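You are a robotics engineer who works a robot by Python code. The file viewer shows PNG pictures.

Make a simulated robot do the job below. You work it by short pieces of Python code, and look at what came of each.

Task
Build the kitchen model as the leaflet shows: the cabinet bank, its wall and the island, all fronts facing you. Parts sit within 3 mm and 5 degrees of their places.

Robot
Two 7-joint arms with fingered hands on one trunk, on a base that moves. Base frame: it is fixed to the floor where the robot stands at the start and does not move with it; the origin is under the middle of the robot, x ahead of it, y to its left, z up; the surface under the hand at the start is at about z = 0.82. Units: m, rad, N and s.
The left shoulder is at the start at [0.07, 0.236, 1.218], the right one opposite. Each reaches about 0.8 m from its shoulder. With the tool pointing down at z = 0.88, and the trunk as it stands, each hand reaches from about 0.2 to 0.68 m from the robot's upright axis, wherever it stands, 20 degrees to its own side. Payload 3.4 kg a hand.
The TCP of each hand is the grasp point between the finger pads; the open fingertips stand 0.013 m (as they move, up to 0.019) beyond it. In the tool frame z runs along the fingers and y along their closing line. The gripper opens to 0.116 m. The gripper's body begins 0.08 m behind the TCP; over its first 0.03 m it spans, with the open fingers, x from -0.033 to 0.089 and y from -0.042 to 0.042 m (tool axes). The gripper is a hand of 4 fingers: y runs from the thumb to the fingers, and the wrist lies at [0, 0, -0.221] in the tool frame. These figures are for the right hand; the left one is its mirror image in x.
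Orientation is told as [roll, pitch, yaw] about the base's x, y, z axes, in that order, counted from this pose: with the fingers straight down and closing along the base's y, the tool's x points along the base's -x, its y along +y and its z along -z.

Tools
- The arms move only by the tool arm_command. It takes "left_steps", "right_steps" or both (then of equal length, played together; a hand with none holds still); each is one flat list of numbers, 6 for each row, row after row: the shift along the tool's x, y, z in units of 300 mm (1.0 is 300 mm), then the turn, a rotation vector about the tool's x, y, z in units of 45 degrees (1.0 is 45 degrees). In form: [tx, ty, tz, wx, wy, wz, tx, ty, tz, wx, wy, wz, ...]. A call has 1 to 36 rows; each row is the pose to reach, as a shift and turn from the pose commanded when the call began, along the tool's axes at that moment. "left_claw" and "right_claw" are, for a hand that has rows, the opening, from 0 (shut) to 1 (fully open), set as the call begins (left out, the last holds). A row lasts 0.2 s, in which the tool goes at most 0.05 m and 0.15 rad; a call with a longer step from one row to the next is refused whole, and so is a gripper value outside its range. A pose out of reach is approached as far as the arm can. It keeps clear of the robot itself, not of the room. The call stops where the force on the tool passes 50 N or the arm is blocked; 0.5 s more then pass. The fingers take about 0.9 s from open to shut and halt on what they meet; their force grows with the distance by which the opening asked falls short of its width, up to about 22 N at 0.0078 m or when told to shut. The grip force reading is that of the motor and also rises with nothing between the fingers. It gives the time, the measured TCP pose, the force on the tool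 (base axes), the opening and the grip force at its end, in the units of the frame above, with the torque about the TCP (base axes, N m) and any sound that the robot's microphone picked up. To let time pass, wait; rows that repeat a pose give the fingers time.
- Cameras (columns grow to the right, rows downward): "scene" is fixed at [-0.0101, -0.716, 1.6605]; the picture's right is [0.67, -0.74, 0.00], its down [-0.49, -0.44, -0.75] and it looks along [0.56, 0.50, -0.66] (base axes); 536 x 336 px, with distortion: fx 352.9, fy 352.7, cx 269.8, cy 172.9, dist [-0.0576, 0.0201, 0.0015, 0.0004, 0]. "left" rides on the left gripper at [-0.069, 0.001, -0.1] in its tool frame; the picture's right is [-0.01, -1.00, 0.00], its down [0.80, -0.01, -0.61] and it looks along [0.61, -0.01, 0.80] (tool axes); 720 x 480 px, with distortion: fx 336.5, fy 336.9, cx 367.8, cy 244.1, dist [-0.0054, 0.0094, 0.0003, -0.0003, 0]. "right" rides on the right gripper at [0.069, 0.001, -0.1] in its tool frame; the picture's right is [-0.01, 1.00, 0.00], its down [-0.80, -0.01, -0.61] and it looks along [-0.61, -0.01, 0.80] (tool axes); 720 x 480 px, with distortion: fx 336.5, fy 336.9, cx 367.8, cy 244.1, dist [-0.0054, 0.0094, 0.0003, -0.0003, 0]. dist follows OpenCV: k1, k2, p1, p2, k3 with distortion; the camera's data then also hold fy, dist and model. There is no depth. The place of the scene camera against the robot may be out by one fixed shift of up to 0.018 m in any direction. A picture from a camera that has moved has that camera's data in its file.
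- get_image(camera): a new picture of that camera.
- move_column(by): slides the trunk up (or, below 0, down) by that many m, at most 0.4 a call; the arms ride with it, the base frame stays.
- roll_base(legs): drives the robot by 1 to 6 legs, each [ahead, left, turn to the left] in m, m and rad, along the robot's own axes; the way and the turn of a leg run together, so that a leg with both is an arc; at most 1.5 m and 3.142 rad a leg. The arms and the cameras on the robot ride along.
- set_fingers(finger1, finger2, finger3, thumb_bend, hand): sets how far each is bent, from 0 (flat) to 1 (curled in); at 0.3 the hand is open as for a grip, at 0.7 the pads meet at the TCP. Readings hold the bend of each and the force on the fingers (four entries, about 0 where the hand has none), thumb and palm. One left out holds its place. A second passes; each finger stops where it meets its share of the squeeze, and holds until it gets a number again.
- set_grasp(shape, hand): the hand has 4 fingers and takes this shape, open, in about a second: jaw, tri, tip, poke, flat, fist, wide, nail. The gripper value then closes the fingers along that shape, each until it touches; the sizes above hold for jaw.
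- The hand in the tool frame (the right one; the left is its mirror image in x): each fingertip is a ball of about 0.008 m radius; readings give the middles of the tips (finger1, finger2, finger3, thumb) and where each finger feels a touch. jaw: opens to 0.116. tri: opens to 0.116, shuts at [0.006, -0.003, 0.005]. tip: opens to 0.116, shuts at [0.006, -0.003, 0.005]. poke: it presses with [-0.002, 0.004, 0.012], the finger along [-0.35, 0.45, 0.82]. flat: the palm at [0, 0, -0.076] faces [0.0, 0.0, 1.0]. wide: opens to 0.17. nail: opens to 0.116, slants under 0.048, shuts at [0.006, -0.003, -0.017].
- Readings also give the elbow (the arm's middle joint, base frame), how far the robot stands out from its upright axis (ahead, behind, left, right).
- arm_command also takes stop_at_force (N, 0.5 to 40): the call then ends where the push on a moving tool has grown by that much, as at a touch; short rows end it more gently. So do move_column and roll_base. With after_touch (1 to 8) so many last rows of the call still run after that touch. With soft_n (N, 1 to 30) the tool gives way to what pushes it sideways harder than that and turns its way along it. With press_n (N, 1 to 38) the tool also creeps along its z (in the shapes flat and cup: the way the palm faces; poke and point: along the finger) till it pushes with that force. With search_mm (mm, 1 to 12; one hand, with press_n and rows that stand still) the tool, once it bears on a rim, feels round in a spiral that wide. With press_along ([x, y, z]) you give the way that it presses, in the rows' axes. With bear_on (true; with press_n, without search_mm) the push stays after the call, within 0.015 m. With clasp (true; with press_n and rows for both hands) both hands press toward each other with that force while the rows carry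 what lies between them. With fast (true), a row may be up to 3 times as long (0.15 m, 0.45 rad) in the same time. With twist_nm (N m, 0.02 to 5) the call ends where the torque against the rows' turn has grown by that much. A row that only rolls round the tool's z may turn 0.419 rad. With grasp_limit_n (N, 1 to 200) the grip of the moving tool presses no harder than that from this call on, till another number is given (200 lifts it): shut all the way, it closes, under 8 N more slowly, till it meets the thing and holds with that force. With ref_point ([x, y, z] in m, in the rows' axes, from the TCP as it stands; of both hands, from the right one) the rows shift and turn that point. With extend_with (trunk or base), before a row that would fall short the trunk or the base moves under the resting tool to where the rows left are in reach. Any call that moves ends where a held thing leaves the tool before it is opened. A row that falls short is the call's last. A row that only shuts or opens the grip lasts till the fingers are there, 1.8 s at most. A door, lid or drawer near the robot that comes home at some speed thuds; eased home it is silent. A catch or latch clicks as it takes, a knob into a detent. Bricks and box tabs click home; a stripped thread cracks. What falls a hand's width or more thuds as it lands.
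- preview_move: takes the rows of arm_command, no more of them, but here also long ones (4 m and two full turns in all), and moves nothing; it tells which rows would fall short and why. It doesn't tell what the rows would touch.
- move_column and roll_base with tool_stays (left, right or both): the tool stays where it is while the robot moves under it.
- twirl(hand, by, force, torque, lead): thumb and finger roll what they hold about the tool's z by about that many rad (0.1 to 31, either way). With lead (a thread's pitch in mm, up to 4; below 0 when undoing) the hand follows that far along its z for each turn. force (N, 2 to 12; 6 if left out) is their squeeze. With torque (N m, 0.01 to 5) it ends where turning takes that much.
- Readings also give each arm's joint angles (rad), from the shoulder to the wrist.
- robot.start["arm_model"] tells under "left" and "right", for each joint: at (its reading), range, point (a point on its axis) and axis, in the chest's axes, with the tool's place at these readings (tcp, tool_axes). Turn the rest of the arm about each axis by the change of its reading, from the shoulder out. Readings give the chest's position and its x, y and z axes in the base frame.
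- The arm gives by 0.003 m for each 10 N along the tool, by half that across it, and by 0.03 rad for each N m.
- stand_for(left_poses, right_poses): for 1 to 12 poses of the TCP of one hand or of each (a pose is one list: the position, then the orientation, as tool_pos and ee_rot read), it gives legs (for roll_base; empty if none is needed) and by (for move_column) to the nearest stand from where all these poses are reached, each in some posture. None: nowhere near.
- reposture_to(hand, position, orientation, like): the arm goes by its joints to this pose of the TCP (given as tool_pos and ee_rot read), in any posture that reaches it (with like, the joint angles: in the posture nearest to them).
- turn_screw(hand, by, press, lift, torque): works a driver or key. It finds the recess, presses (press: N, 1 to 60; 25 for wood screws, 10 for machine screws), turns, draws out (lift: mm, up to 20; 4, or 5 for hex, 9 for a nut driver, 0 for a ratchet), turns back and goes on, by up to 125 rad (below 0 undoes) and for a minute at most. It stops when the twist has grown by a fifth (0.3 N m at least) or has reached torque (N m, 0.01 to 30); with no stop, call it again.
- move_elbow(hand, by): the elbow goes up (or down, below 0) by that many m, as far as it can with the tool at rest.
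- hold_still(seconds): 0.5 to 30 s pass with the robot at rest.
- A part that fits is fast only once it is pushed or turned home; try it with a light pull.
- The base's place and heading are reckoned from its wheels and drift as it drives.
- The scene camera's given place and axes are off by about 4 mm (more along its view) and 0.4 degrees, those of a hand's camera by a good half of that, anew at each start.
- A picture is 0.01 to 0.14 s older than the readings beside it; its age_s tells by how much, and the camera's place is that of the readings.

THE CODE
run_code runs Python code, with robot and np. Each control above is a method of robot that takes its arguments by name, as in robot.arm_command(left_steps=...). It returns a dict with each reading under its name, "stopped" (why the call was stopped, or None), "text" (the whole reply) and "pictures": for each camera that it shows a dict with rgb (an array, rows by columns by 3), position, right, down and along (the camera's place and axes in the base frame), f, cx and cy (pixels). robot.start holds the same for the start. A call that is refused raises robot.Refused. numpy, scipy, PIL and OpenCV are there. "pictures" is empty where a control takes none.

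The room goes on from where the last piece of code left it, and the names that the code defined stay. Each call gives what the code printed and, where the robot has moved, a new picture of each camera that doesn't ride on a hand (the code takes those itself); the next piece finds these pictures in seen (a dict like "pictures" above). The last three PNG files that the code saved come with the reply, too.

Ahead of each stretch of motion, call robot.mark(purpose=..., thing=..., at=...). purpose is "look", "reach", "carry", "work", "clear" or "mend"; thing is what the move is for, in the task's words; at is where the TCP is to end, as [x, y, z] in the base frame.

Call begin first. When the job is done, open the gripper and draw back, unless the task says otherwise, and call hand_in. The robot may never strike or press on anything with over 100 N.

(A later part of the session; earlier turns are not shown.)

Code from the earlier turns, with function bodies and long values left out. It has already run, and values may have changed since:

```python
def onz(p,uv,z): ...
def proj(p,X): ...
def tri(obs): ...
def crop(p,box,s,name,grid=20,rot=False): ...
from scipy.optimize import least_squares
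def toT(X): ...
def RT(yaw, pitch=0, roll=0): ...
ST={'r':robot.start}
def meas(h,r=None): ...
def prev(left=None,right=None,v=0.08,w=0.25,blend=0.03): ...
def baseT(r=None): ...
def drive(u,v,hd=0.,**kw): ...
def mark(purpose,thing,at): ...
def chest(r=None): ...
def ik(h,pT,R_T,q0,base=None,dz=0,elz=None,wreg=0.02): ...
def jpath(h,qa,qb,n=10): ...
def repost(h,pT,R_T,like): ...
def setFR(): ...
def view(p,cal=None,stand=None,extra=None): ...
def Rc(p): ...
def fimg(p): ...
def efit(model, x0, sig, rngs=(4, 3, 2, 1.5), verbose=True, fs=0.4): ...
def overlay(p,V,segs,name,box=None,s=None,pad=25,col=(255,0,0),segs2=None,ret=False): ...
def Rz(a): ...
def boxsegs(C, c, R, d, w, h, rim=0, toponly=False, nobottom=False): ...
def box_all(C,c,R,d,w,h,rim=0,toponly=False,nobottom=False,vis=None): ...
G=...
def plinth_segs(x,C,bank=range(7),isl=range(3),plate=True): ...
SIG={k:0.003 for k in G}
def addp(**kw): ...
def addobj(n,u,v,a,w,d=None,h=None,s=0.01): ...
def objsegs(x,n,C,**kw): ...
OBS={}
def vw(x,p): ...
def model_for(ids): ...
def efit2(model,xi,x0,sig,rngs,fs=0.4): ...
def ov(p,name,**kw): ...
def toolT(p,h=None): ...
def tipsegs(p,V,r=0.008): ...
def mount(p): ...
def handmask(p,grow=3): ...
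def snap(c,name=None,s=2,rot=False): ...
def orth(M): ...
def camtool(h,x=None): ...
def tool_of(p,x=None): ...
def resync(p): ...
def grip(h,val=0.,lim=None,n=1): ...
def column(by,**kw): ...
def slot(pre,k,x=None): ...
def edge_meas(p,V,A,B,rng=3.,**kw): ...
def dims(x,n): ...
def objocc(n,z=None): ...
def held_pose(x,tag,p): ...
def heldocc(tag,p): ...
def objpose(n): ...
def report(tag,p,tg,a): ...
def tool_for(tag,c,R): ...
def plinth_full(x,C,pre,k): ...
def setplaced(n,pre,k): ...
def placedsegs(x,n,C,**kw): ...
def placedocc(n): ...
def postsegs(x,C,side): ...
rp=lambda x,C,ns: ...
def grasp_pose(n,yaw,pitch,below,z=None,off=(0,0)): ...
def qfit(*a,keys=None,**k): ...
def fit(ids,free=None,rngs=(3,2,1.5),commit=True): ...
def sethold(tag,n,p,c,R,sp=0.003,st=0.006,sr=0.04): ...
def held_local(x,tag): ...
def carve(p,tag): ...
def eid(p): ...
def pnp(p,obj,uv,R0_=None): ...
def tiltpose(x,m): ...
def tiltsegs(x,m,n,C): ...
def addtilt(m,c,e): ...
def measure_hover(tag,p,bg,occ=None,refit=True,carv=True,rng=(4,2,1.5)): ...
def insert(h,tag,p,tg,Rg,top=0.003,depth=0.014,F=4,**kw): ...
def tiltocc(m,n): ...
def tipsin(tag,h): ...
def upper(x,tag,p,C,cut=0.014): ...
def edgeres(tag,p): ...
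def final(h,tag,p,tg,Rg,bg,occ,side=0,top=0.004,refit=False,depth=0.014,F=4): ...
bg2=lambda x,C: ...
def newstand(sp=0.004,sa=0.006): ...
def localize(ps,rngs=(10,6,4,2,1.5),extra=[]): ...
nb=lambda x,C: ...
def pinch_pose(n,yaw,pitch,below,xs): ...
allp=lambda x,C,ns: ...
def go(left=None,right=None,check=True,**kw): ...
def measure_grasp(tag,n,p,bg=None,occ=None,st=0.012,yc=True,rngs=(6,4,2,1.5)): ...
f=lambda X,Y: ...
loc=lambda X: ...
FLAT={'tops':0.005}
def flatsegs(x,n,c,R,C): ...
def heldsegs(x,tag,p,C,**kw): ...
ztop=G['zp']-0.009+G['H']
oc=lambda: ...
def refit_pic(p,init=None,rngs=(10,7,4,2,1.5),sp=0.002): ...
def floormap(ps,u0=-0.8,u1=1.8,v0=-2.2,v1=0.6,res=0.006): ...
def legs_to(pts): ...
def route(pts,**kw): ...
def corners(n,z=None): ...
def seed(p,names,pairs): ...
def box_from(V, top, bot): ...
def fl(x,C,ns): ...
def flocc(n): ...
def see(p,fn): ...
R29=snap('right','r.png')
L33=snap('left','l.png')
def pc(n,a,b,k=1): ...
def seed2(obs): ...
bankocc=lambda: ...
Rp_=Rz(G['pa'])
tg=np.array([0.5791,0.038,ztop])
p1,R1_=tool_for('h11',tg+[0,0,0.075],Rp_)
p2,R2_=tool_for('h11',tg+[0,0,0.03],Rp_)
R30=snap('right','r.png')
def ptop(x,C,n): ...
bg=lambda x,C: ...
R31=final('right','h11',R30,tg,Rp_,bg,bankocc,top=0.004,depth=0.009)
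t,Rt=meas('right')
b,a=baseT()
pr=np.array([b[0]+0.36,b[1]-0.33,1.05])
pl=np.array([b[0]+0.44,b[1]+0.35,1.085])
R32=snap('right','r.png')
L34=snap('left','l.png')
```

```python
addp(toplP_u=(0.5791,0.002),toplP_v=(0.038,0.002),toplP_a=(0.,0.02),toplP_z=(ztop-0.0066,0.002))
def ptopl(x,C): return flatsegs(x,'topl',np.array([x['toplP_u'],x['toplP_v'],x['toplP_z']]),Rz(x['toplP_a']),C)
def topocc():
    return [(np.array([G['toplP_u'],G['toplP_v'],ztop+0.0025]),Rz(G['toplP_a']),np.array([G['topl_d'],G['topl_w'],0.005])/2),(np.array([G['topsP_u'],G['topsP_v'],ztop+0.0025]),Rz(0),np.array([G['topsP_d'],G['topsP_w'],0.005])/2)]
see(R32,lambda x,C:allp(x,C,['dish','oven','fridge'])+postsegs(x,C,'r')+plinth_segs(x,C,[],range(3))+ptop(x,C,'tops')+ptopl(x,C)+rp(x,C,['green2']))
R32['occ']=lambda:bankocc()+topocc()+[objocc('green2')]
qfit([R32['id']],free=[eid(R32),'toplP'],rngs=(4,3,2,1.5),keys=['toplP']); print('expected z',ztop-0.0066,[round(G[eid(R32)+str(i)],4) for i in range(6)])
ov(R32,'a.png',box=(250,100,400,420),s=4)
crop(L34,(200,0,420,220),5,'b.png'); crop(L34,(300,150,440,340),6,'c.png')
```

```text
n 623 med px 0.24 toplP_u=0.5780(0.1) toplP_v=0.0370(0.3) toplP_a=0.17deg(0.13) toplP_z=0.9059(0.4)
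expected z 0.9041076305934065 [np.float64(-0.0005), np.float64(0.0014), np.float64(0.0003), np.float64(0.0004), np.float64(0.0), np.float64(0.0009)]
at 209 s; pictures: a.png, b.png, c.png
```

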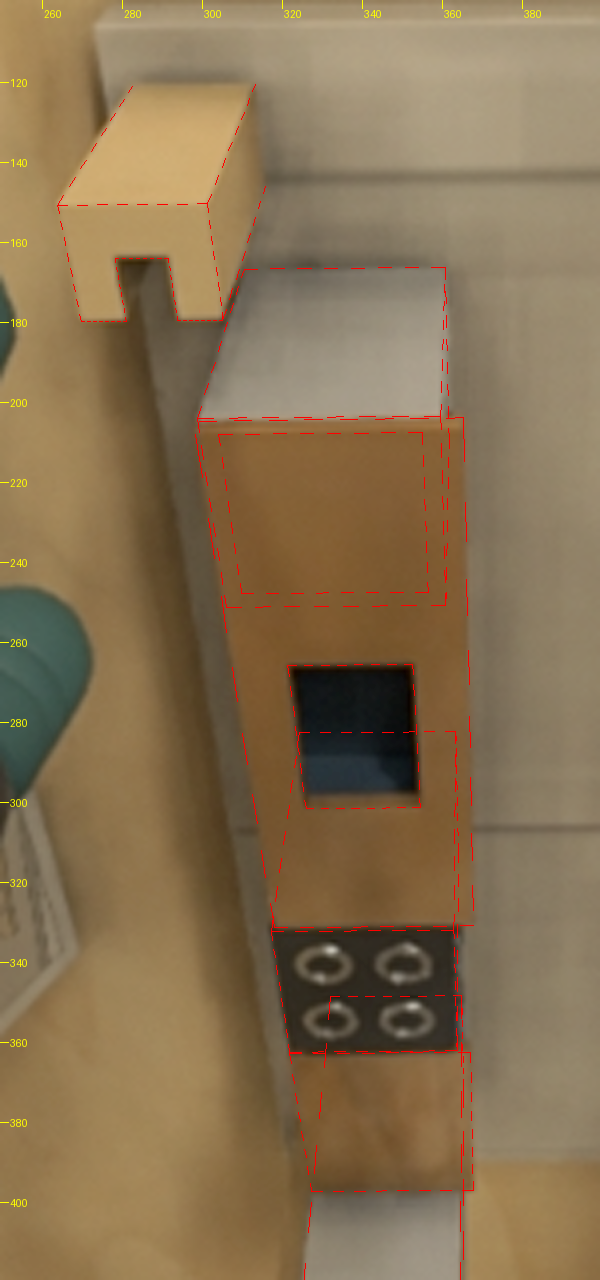

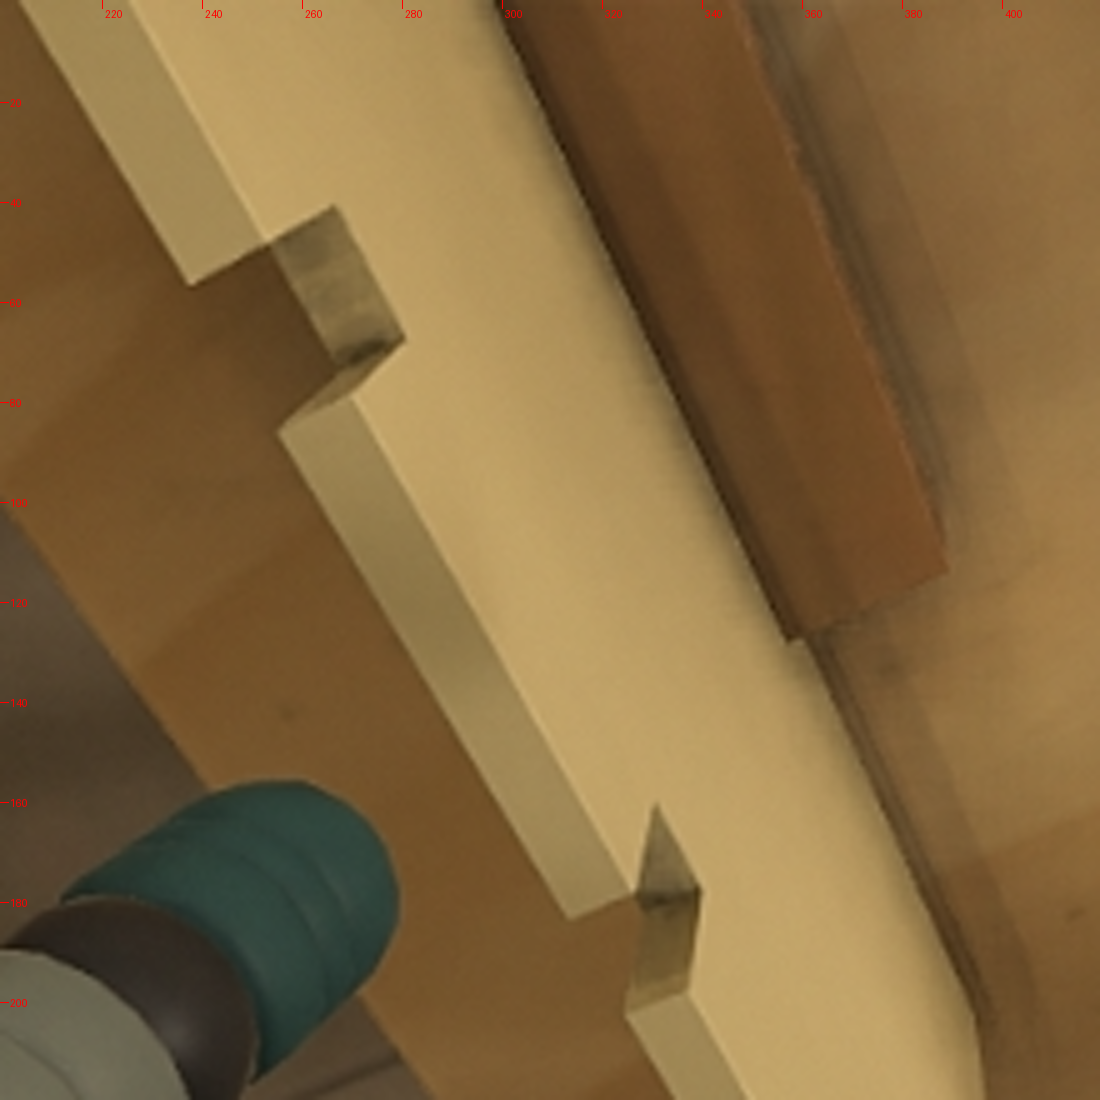

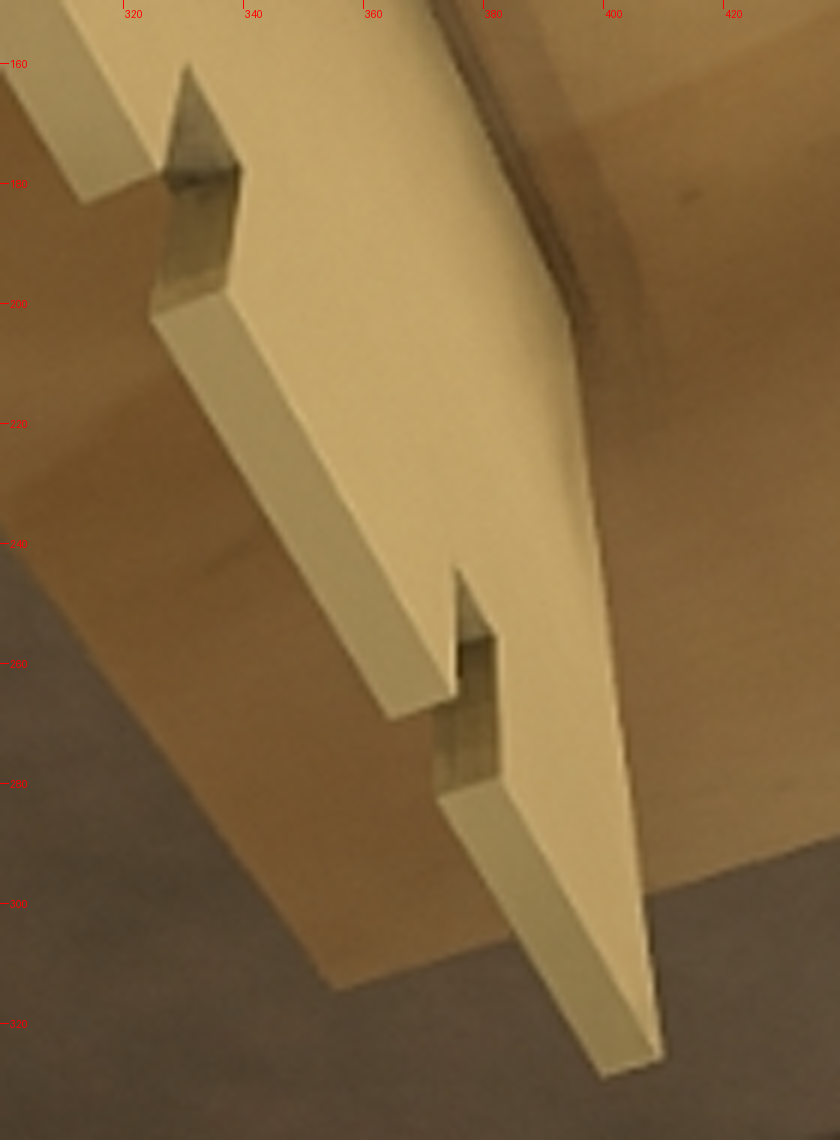

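```python
V=vw(G,L34)
B=onz(V,np.array([(394.7,203),(360.5,128.5)],float),G['zt']); print(B)
def f(z): return proj(V,np.r_[B[0][:2],z[0]])[0]-(410,325.5)
s=least_squares(f,[1.03]); print(s.x,s.fun)
T=onz(V,np.array([(410,325.5),(400,329),(382.7,278.5),(375.5,265),(337,197.5),(326.5,178),(269.7,79),(253.5,48),(237.5,56.5),(255,86)],float),s.x[0]); print(T)
S8=snap('scene'); crop(S8,(170,50,310,140),9,'a.png')
```

```text
[[0.4841 0.5984 0.8208]
 [0.5866 0.5973 0.8208]]
[1.0131] [ 0.0839 -0.0105]
[[0.4841 0.5985 1.0131]
 [0.4833 0.6074 1.0131]
 [0.541  0.5981 1.0131]
 [0.5547 0.5976 1.0131]
 [0.6127 0.5969 1.0131]
 [0.6264 0.5964 1.0131]
 [0.6831 0.5959 1.0131]
 [0.6969 0.5951 1.0131]
 [0.6971 0.6039 1.0131]
 [0.6835 0.6041 1.0131]]
pic 82 scene
at 209 s; pictures: a.png
```

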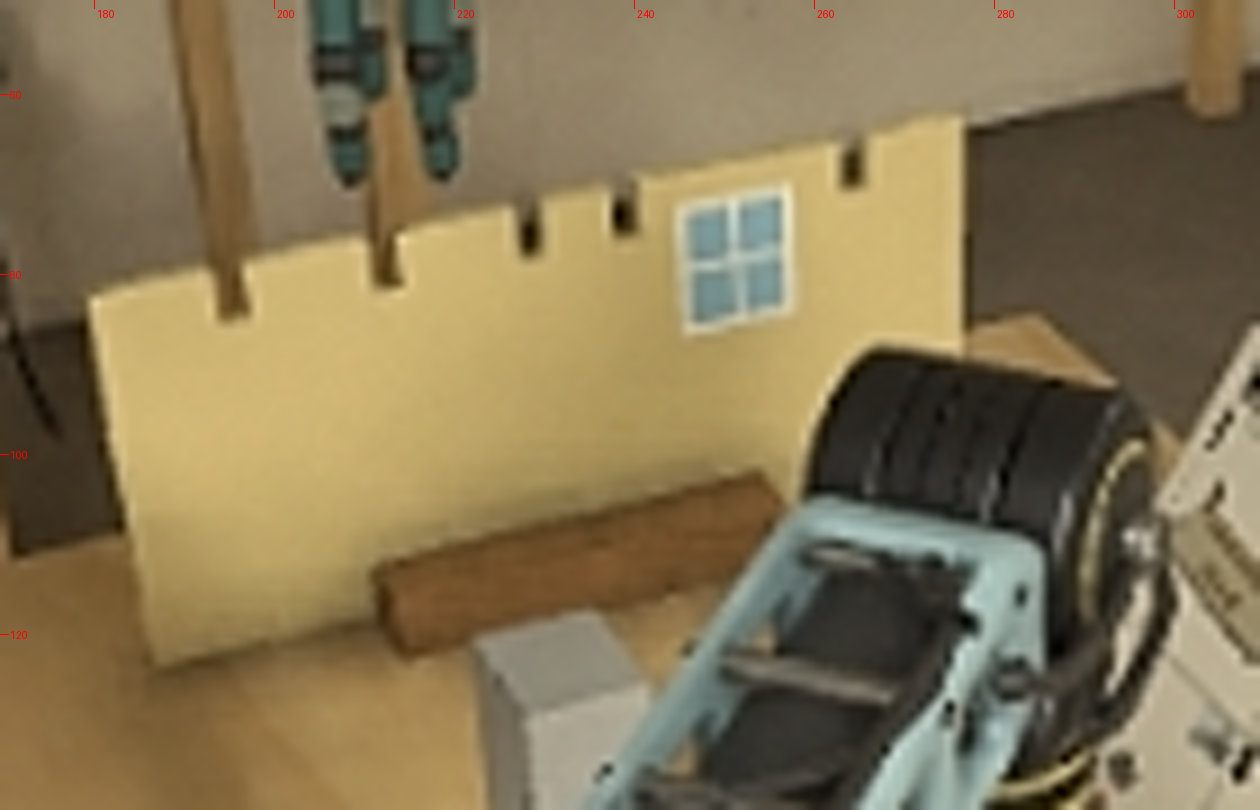

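```python
mark('reach','sink',[0.962,0.513,0.835])
drive(0.325,0.22,-15)
newstand(0.008,0.012)
print(meas('right')[0],meas('left')[0])
R33=snap('right','r.png'); L35=snap('left','l.png')
```

```text
base (array([0.3195, 0.2248]), -0.26201610428428385) None
[ 0.5812 -0.1905  1.0506] [0.8317 0.4448 1.0851]
pic 83 right
pic 84 left
at 211 s; pictures: scene, r.png, l.png
```

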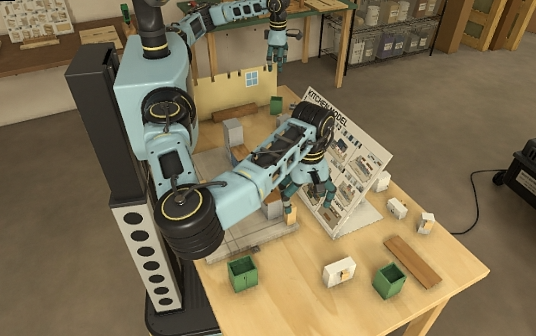

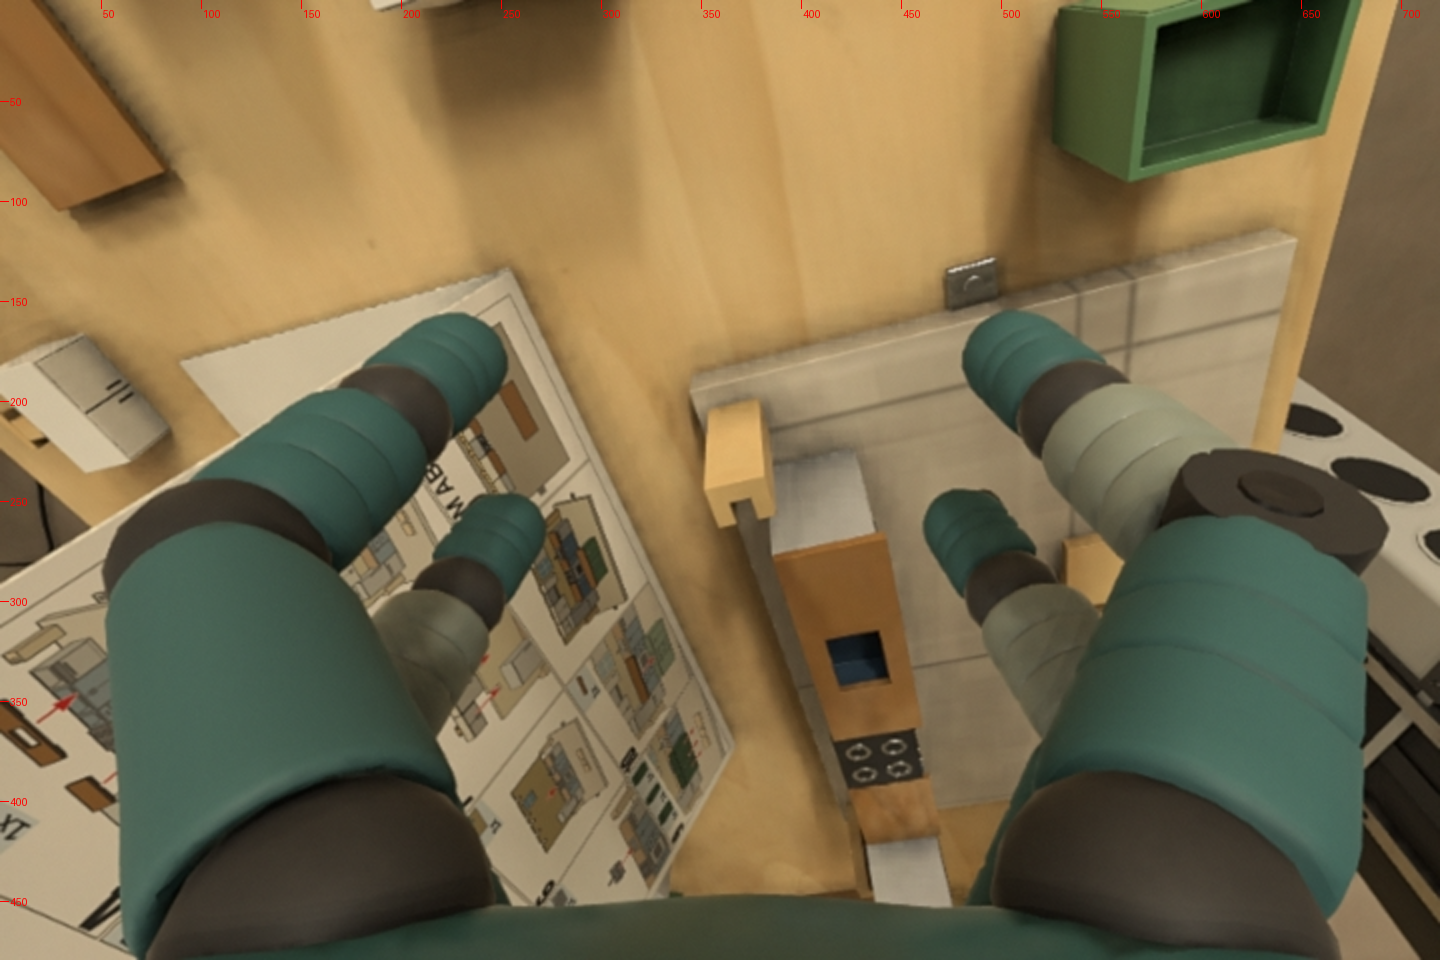

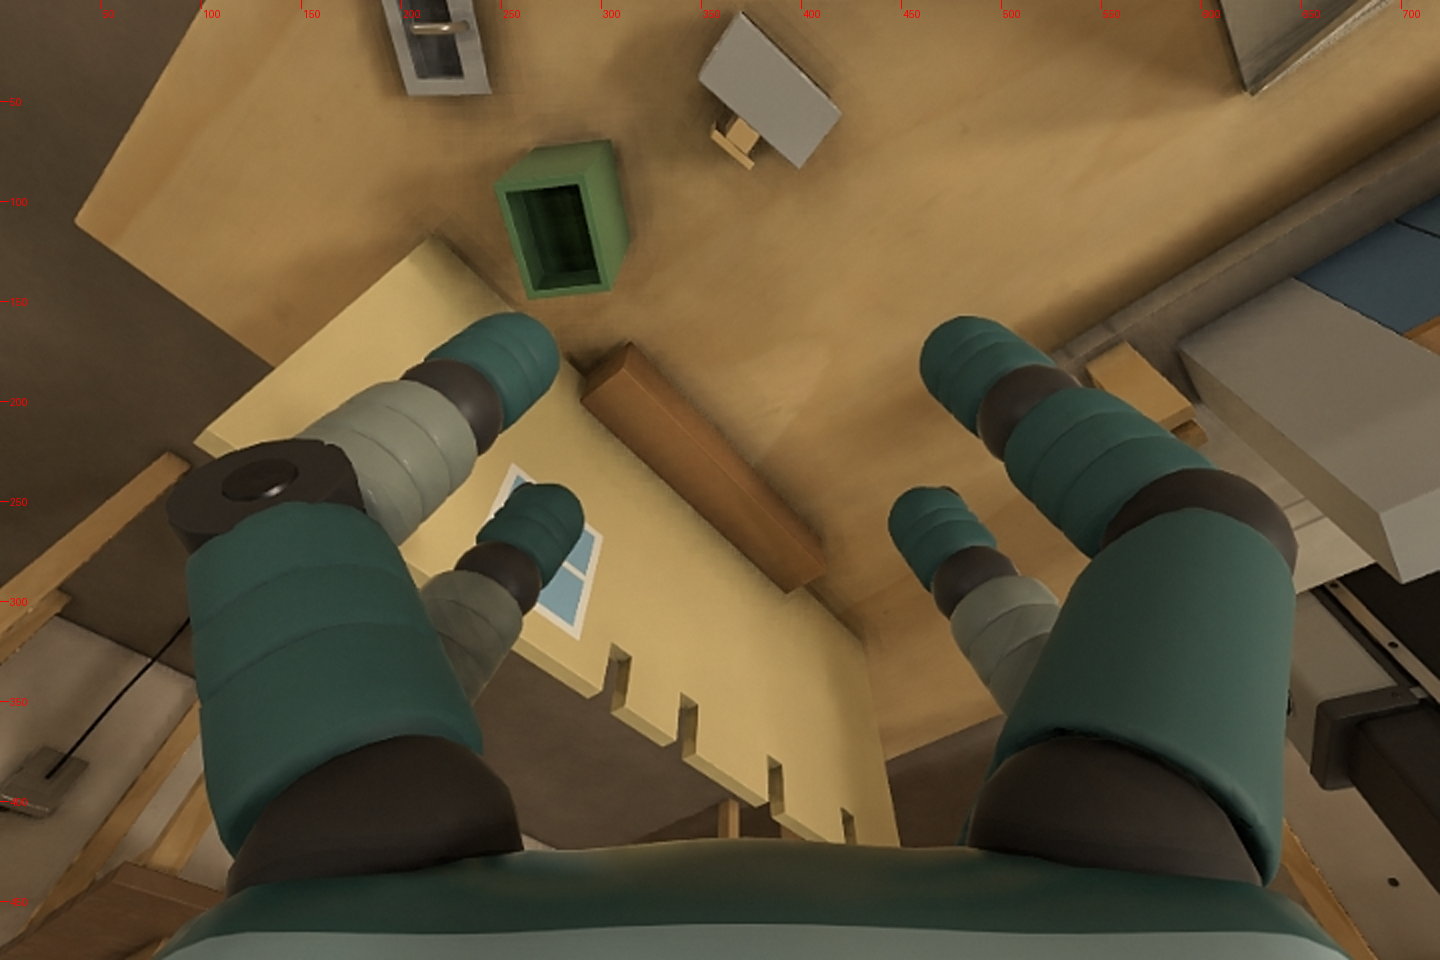

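```python
see(R33,lambda x,C:allp(x,C,['dish','oven','fridge'])+postsegs(x,C,'r')+ptop(x,C,'tops')+rp(x,C,['green2','wc0']))
R33['occ']=lambda:bankocc()+topocc()+[objocc('green2'),objocc('wc0')]
see(L35,lambda x,C:allp(x,C,['fridge'])+rp(x,C,['green3'])); L35['occ']=lambda:bankocc()+[objocc('green3')]
localize([L35,R33],rngs=(8,6,4,2,1.5)); print(baseT())
addobj('wall',0.694,0.599,89.1,0.420,0.009,0.193)
addp(wall_nw=(0.0137,0.002),wall_nd=(0.023,0.004))
for i,y in enumerate([0.0638,0.1355,0.206,0.252,0.366]): addp(**{f'wall_n{i}':(0.210-y,0.004)})
def wallgeo(x,c,R,C,notches=True):
    d,w,h=dims(x,'wall'); P_=lambda a,b,z:c+R@np.array([a,b,z]); l=R.T@(C-c); S=[]
    ys=[w/2]
    for i in range(5): ys+=[x[f'wall_n{i}']+x['wall_nw']/2,x[f'wall_n{i}']-x['wall_nw']/2]
    ys+=[-w/2]
    for k in range(6):
        a,b=ys[2*k],ys[2*k+1]
        S+=[(P_(s*d/2,a,h),P_(s*d/2,b,h)) for s in (1,-1)]+[(P_(-d/2,y,h),P_(d/2,y,h)) for y in (a,b)]
    for s in (1,-1):
        if s*l[0]>d/2+0.008:
            S+=[(P_(s*d/2,y,0),P_(s*d/2,y,h)) for y in (w/2,-w/2)]+[(P_(s*d/2,w/2,0),P_(s*d/2,-w/2,0))]
            zb=h-x['wall_nd']
            for k in range(5):
                a,b=ys[2*k+1],ys[2*k+2]
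                S+=[(P_(s*d/2,a,h),P_(s*d/2,a,zb)),(P_(s*d/2,b,h),P_(s*d/2,b,zb)),(P_(s*d/2,a,zb),P_(s*d/2,b,zb))]
    return S
def wallsegs(x,C): return wallgeo(x,np.array([x['wall_u'],x['wall_v'],x['zt']]),Rz(x['wall_a']),C)
V=vw(G,L35)
print(onz(V,np.array([(215,116.5),(431,320)],float),G['zt']))
box_from(V,[(370.5,6),(420,57.5),(399,84),(349,38.5)],[(0,(372,7))])
see(L34,lambda x,C:wallsegs(x,C)); L34['occ']=lambda:[]
OBS[L35['id']]=(L35,lambda x,C:allp(x,C,['fridge'])+rp(x,C,['green3'])+wallsegs(x,C))
ov(L35,'a.png',box=(80,0,480,430)); ov(L34,'b.png',box=(200,0,440,340)); crop(L35,(170,0,440,100),5,'c.png')
```

```text
n 883 med px 0.2
stand 7 tool shift mm [ 2.2 -0.  -0. ] dheading deg 0.21
(array([0.3232, 0.2257]), -0.26562235904717135)
[[0.9112 0.5962 0.8208]
 [0.4838 0.6008 0.8208]]
h -0.0223 c [0.8426 0.4175 0.7985] sides [0.0669, 0.0323, 0.067, 0.034] dirs [-169.8, 101.6, 11.6, -78.6] [-1.3  0.2]
at 211 s; pictures: a.png, b.png, c.png
```

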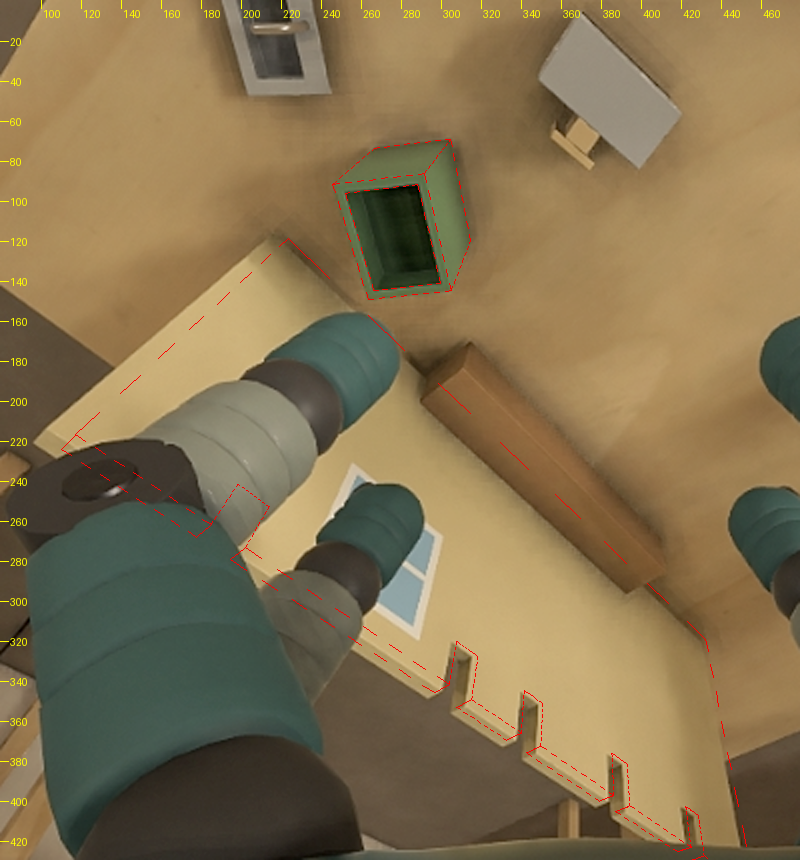

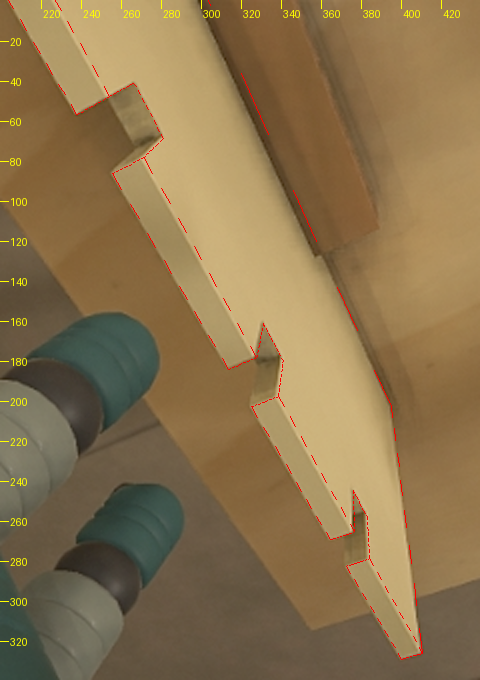

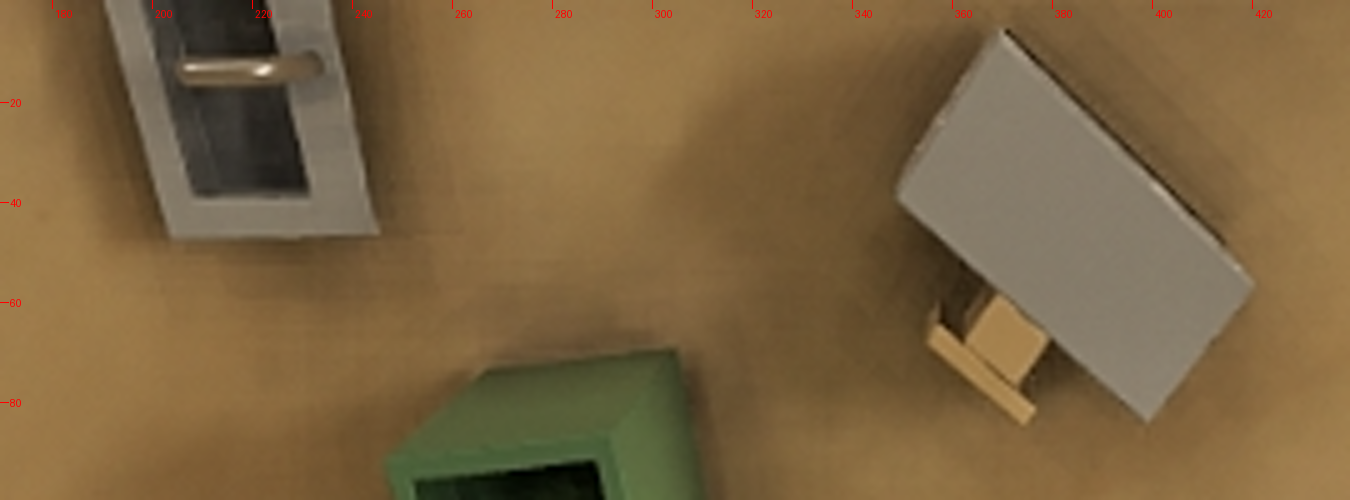

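```python
addp(wall_z=(G['zt']+0.003,0.004))
def wallsegs(x,C): return wallgeo(x,np.array([x['wall_u'],x['wall_v'],x['wall_z']]),Rz(x['wall_a']),C)
def wpt(x,a,y,z): return np.array([x['wall_u'],x['wall_v'],x['wall_z']])+Rz(x['wall_a'])@[a*x['wall_d']/2,y,z]
ks=['wall_u','wall_v','wall_a','wall_w','wall_h','wall_z']
def f(z):
    x=dict(G); x.update(zip(ks,z)); w,h=x['wall_w'],x['wall_h']; A,B=vw(x,L34),vw(x,L35)
    return np.concatenate([proj(A,wpt(x,-1,w/2,0))[0]-(394.7,203),proj(A,wpt(x,-1,w/2,h))[0]-(410,325.5),proj(B,wpt(x,-1,w/2,0))[0]-(431,320),proj(B,wpt(x,-1,-w/2,0))[0]-(215,116.5),proj(B,wpt(x,-1,-w/2,h))[0]-(102,213.5),proj(B,wpt(x,1,-w/2,h))[0]-(96.5,220.5)])
s=least_squares(f,[G[k] for k in ks]); print(s.x,s.fun.round(1))
dw=s.x[3]-G['wall_w']; G.update(zip(ks,s.x))
for i in range(5): G[f'wall_n{i}']+=dw/2
addobj('hood',0.852,0.413,101.5,0.056,0.028,0.036)
OBS[L35['id']]=(L35,lambda x,C:allp(x,C,['fridge'])+rp(x,C,['green3'])+wallsegs(x,C))
qfit([L34['id'],L35['id']],free=['wall',eid(L34),eid(L35)],rngs=(4,3,2,1.5),keys=['wall'])
ov(L35,'a.png',box=(80,100,480,430)); ov(L34,'b.png',box=(200,0,440,340))
for p,uv in ((L33,[(576,173),(598,190),(661,181),(652,205),(596,214)]),):
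    pass
print(tri([(vw(G,L33),np.array([598,190.5])),(vw(G,L35),np.array([399,84.]))]),tri([(vw(G,L33),np.array([661,181.])),(vw(G,L35),np.array([349,38.5]))]),tri([(vw(G,L33),np.array([596,214.])),(vw(G,L35),np.array([420,57.5]))]))
crop(L33,(560,140,680,230),9,'c.png')
```

```text
[0.6984 0.601  1.5629 0.425  0.191  0.8234] [-0.2 -0.1 -0.2  0.   0.8 -0.1  0.1  0.2  0.7 -0.4 -0.7  0.4]
n 891 med px 0.1 wall_u=0.6993(0.6) wall_v=0.6001(0.5) wall_a=89.02deg(0.06) wall_w=0.4223(1.2) wall_d=0.0082(0.1) wall_h=0.1904(0.8) wall_nw=0.0133(0.1) wall_nd=0.0262(0.2) wall_n0=0.1484(0.5) wall_n1=0.0775(0.3) wall_n2=0.0082(0.3) wall_n3=-0.0386(0.4) wall_n4=-0.1535(4.0) wall_z=0.8271(1.1)
(array([0.8204, 0.4219, 0.8637]), [array([ 0.6, -0.5]), array([ 0.7, -0.1])]) (array([0.8756, 0.4335, 0.8653]), [array([ 0., -0.]), array([ 0., -0.])]) (array([0.827 , 0.3961, 0.8677]), [array([-0.,  0.]), array([-0.,  0.])])
at 211 s; pictures: a.png, b.png, c.png
```

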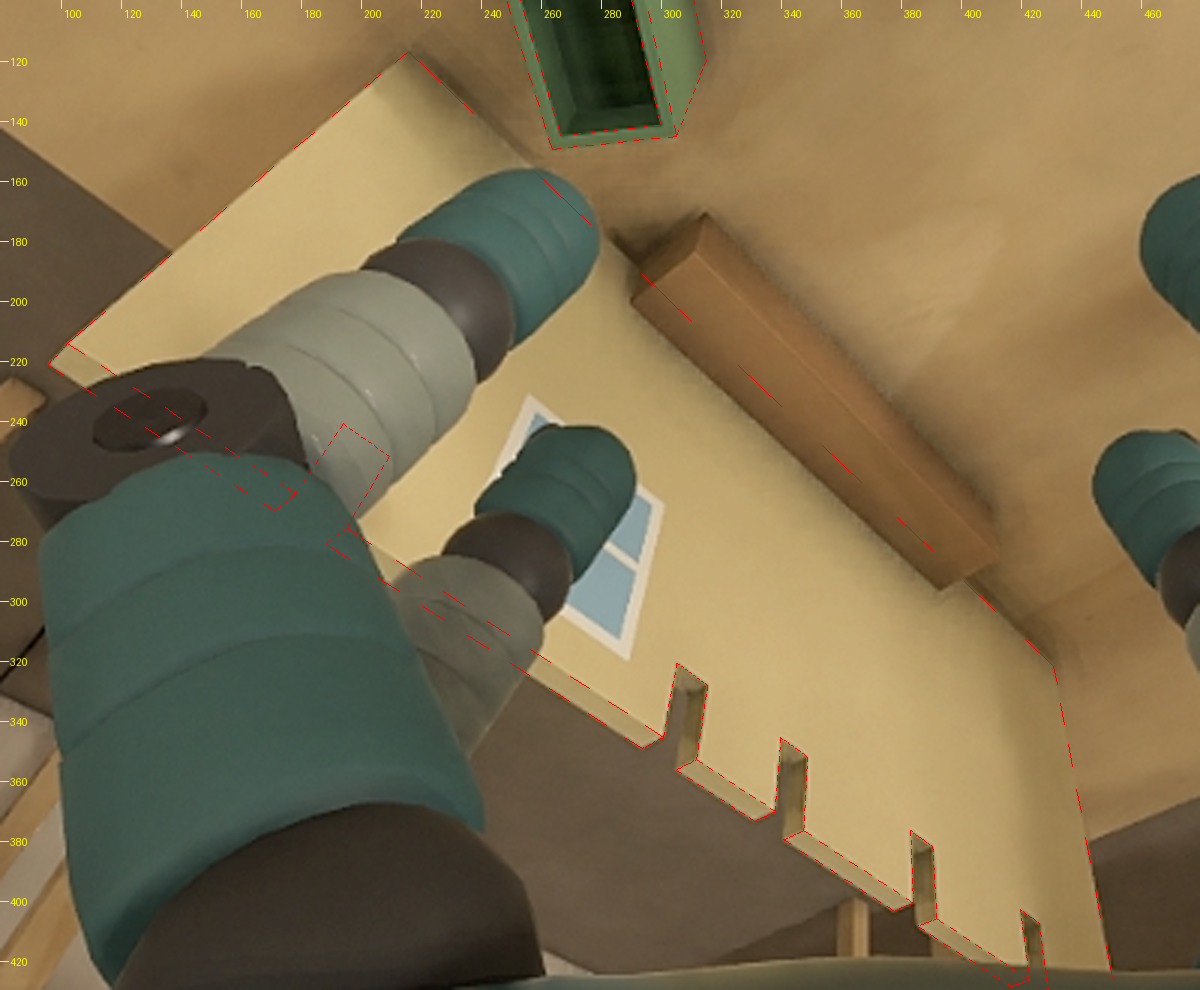

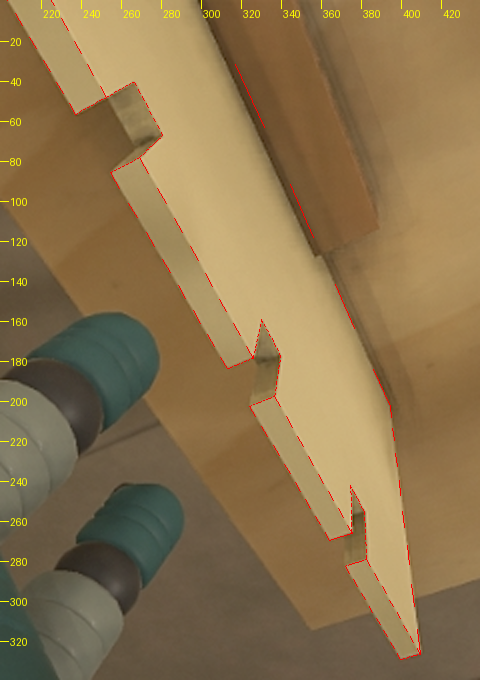

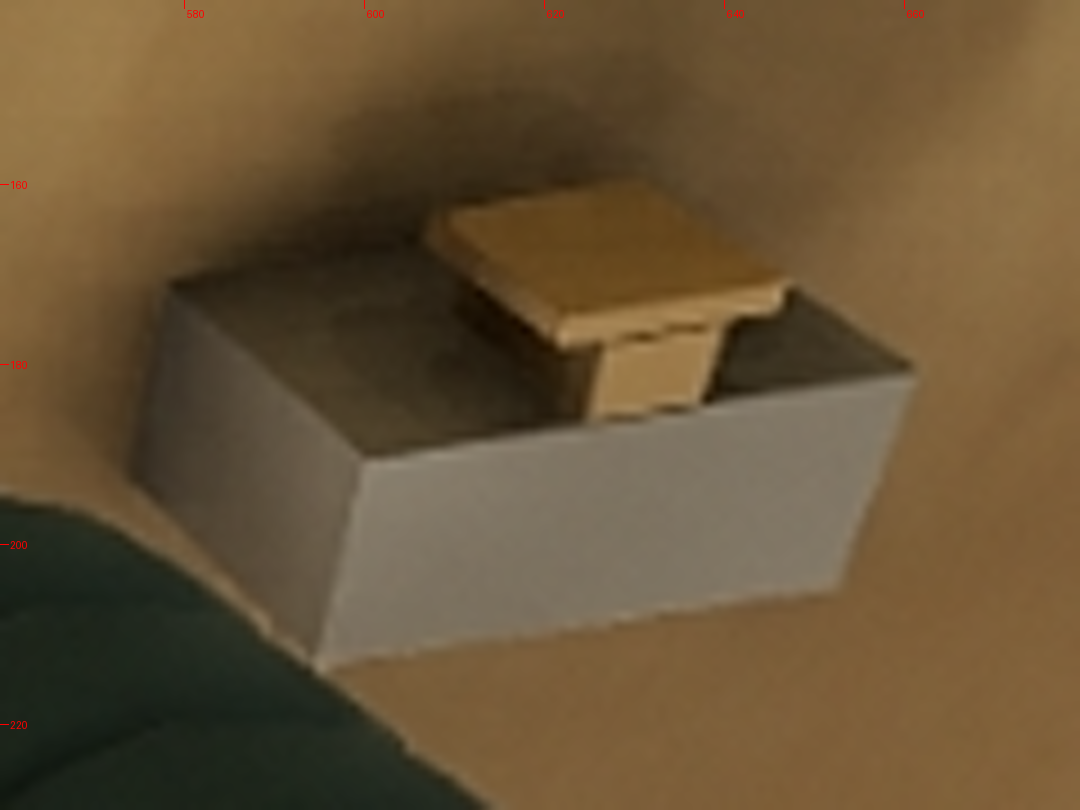

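```python
G.update(hood_u=0.851,hood_v=0.414,hood_h=0.044,hood_a=np.radians(102))
OBS[L33['id']]=(L33,lambda x,C:allp(x,C,['fridge'])+postsegs(x,C,'l')+plinth_segs(x,C,[],range(3))+rp(x,C,['green3','hood'])); L33['occ']=lambda:bankocc()+[objocc('green3'),objocc('hood')]
OBS[L35['id']]=(L35,lambda x,C:allp(x,C,['fridge'])+rp(x,C,['green3','hood'])+wallsegs(x,C)); L35['occ']=lambda:bankocc()+[objocc('green3'),objocc('hood')]
qfit([L33['id'],L35['id']],free=['hood'],rngs=(4,3,2,1.5),keys=['hood'])
V=vw(G,L35); X=onz(V,np.array([(203.5,47),(245.3,46.3),(235.5,0),(190.5,0),(232,14),(207.8,38.5),(231.5,38.5)],float),G['zt']+0.014); print(X)
q0=np.array(ST['r']['left_joint angles']); print(ik('left',[0.962,0.513,0.835],RT(-40),q0))
resync(L35)
go(left=[(np.array([0.945,0.502,1.0]),RT(-40)),(np.array([0.962,0.512,0.885]),RT(-40))],v=0.035,blend=0.06,hold=1)
print(toT(ST['r']['left_elbow']))
L36=snap('left','l.png')
```

```text
n 1050 med px 0.17 hood_u=0.8513(1.5) hood_v=0.4144(0.3) hood_a=102.06deg(0.27) hood_w=0.0560(3.0) hood_d=0.0283(0.1) hood_h=0.0447(0.3)
[[0.9539 0.5439 0.8348]
 [0.9299 0.5139 0.8348]
 [0.9567 0.4927 0.8348]
 [0.9809 0.5223 0.8348]
 [0.9526 0.5031 0.8348]
 [0.9553 0.5351 0.8348]
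 [0.9417 0.5186 0.8348]]
(array([ 1.105,  0.881, -1.353,  0.936, -1.723,  1.282, -1.961]), 0.0, 0.0, array([0.677, 0.574, 1.147]))
tool by camera [0.8365 0.4449 1.086 ] [ -0.02  -0.06 -40.19]
NOTE ["left joints allow a turn about the tool's z of: [1.047, -4.887]"]
left T [0.9641 0.5113 0.8839] rpy [ -0.1   0.2 -40.1] F [-0.5  0.5  0.6] Tq [ 0.   -0.01 -0.03] open 0.0633 gf 0.1 q [1.168, 0.948, -1.304, 1.051, -1.74, 1.401, -1.925] stop None
[0.674  0.589  1.1646]
pic 85 left
at 214 s; pictures: scene, l.png
```

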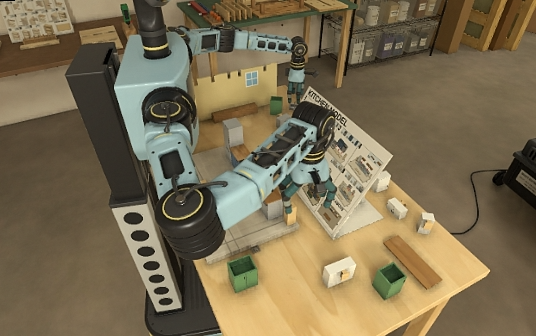

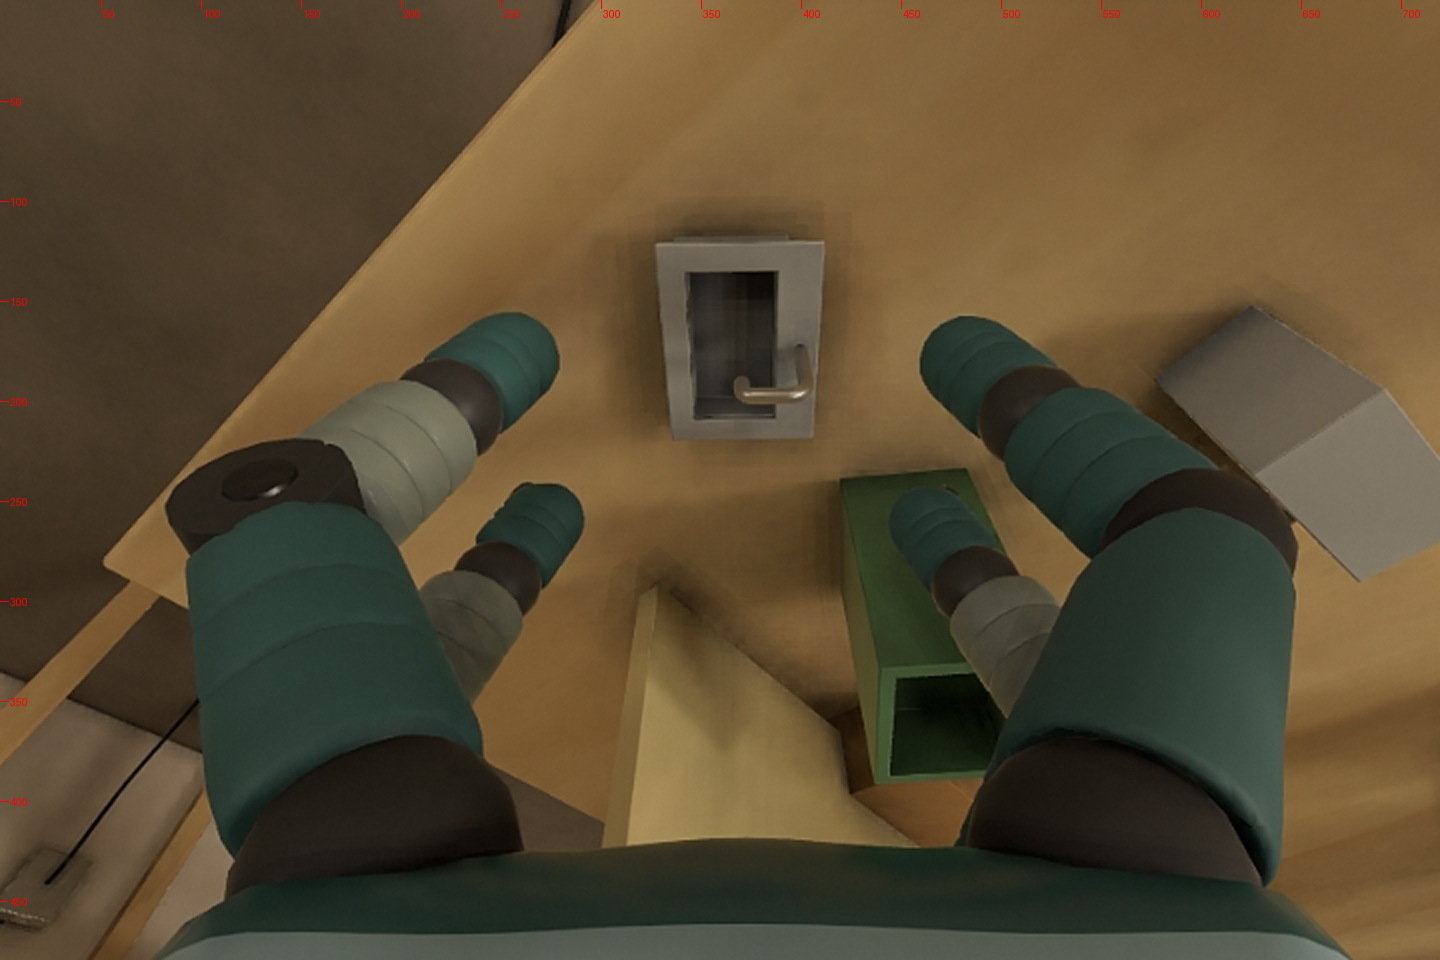

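```python
see(L36,lambda x,C:rp(x,C,['green3','hood'])); L36['occ']=lambda:[objocc('green3'),objocc('hood')]
qfit([L36['id']],free=[eid(L36)],rngs=(6,4,2,1.5)); print([round(G[eid(L36)+str(i)],4) for i in range(6)])
crop(L36,(310,100,430,230),8,'a.png')
A,B=vw(G,L35),vw(G,L36)
for a,b in [((203.5,47),(335.7,219.3)),((245.3,46.3),(406.5,219)),((207.8,38.5),(347,209)),((231.5,38.5),(387.3,208.5)),((207,13.5),(370,197))]:
    print(tri([(A,np.array(a,float)),(B,np.array(b,float))]))
```

```text
n 273 med px 0.23
[np.float64(-0.0004), np.float64(0.0002), np.float64(0.0012), np.float64(-0.0003), np.float64(0.0005), np.float64(0.0015)]
(array([0.9537, 0.5434, 0.8362]), [array([-0.,  0.]), array([ 0.1, -0.1])])
(array([0.9298, 0.5136, 0.8366]), [array([-0.1,  0.1]), array([ 0.2, -0.2])])
(array([0.9549, 0.5343, 0.8368]), [array([ 0.1, -0.1]), array([-0.1,  0.1])])
(array([0.9415, 0.5179, 0.8365]), [array([ 0.1, -0.1]), array([-0.2,  0.2])])
(array([0.9619, 0.5125, 0.8573]), [array([-0.4,  0.4]), array([ 0.8, -0.7])])
at 214 s; pictures: a.png
```

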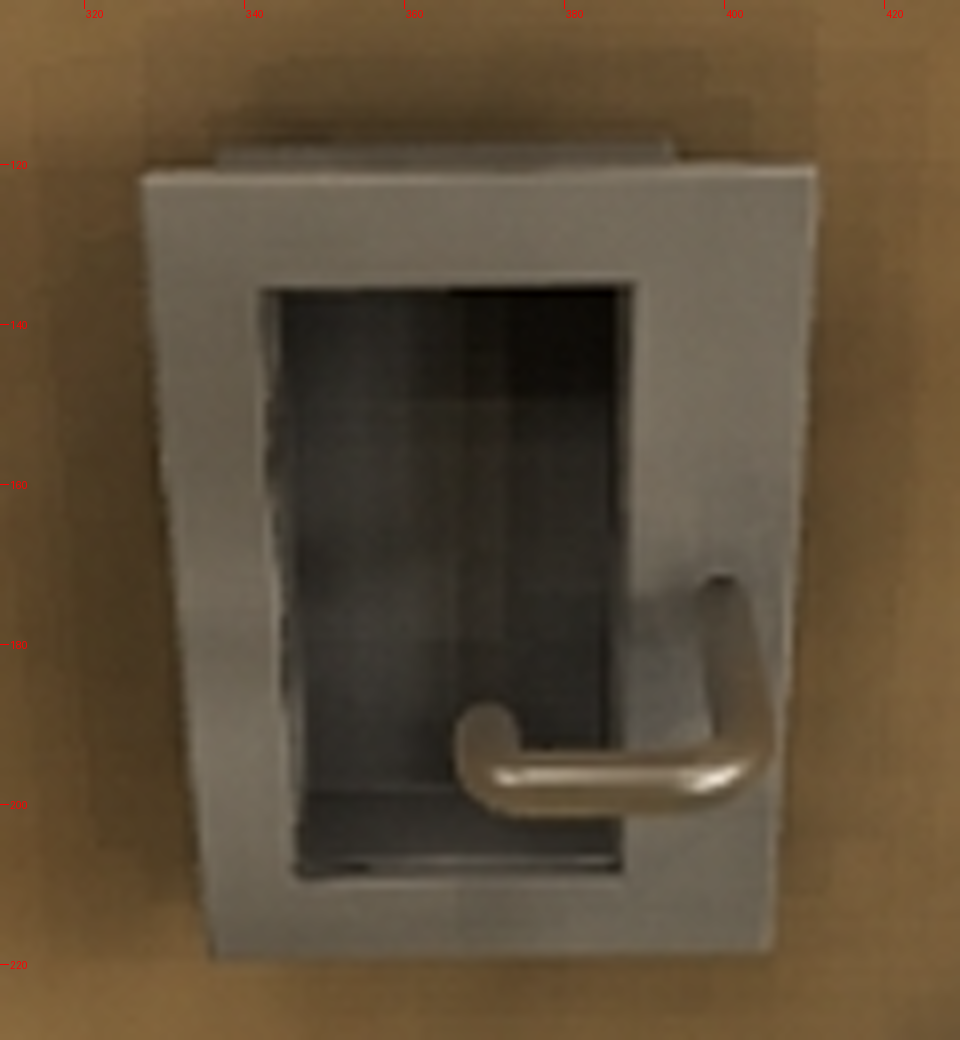

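```python
V=vw(G,L36); X=onz(V,np.array([(327.3,121.5),(411.5,120.8),(406.5,219),(335.7,219.3),(342,135.5),(389,135),(387.3,208.5),(346.5,209.5)],float),0.8364); print(X)
c=X[:4].mean(0); dv=(X[1]+X[2]-X[0]-X[3])/2
addobj('sink',c[0],c[1],np.degrees(np.arctan2(dv[1],dv[0])),np.linalg.norm(X[0]-X[3]),np.linalg.norm(dv),0.0156); SIG['sink_h']=0.0005; FLAT['sink']=0.0015
addp(sink_hx=(-0.0015,0.002),sink_hy=(0.,0.0002),sink_hd=(0.021,0.002),sink_hw=(0.0395,0.002))
OBS[L36['id']]=(L36,lambda x,C:rp(x,C,['green3','hood'])+fl(x,C,['sink']))
OBS[L35['id']]=(L35,lambda x,C:allp(x,C,['fridge'])+rp(x,C,['green3','hood'])+wallsegs(x,C)+fl(x,C,['sink']))
qfit([L35['id'],L36['id']],free=['sink'],rngs=(3,2,1.5),keys=['sink'])
ov(L36,'a.png',box=(310,100,430,230))
Bz=onz(V,np.array([(336.5,117.3),(393.5,116.8)],float),G['zt']); c,R=objpose('sink'); print('basin bottom corners local',((Bz-c)@R*1000).round(1))
```

```text
[[0.9944 0.5108 0.8364]
 [0.9707 0.4817 0.8364]
 [0.9296 0.5138 0.8364]
 [0.9538 0.5433 0.8364]
 [0.9855 0.51   0.8364]
 [0.972  0.4933 0.8364]
 [0.9414 0.5178 0.8364]
 [0.9547 0.5347 0.8364]]
n 1242 med px 0.15 sink_u=0.9621(0.1) sink_v=0.5125(0.1) sink_a=-128.62deg(0.15) sink_w=0.0518(0.1) sink_d=0.0380(0.1) sink_h=0.0155(0.2) sink_hx=-0.0020(0.1) sink_hy=0.0001(0.1) sink_hd=0.0213(0.1) sink_hw=0.0393(0.1)
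basin bottom corners local [[-16.   23.4   0. ]
 [ 11.8  23.1   0. ]]
at 214 s; pictures: a.png
```

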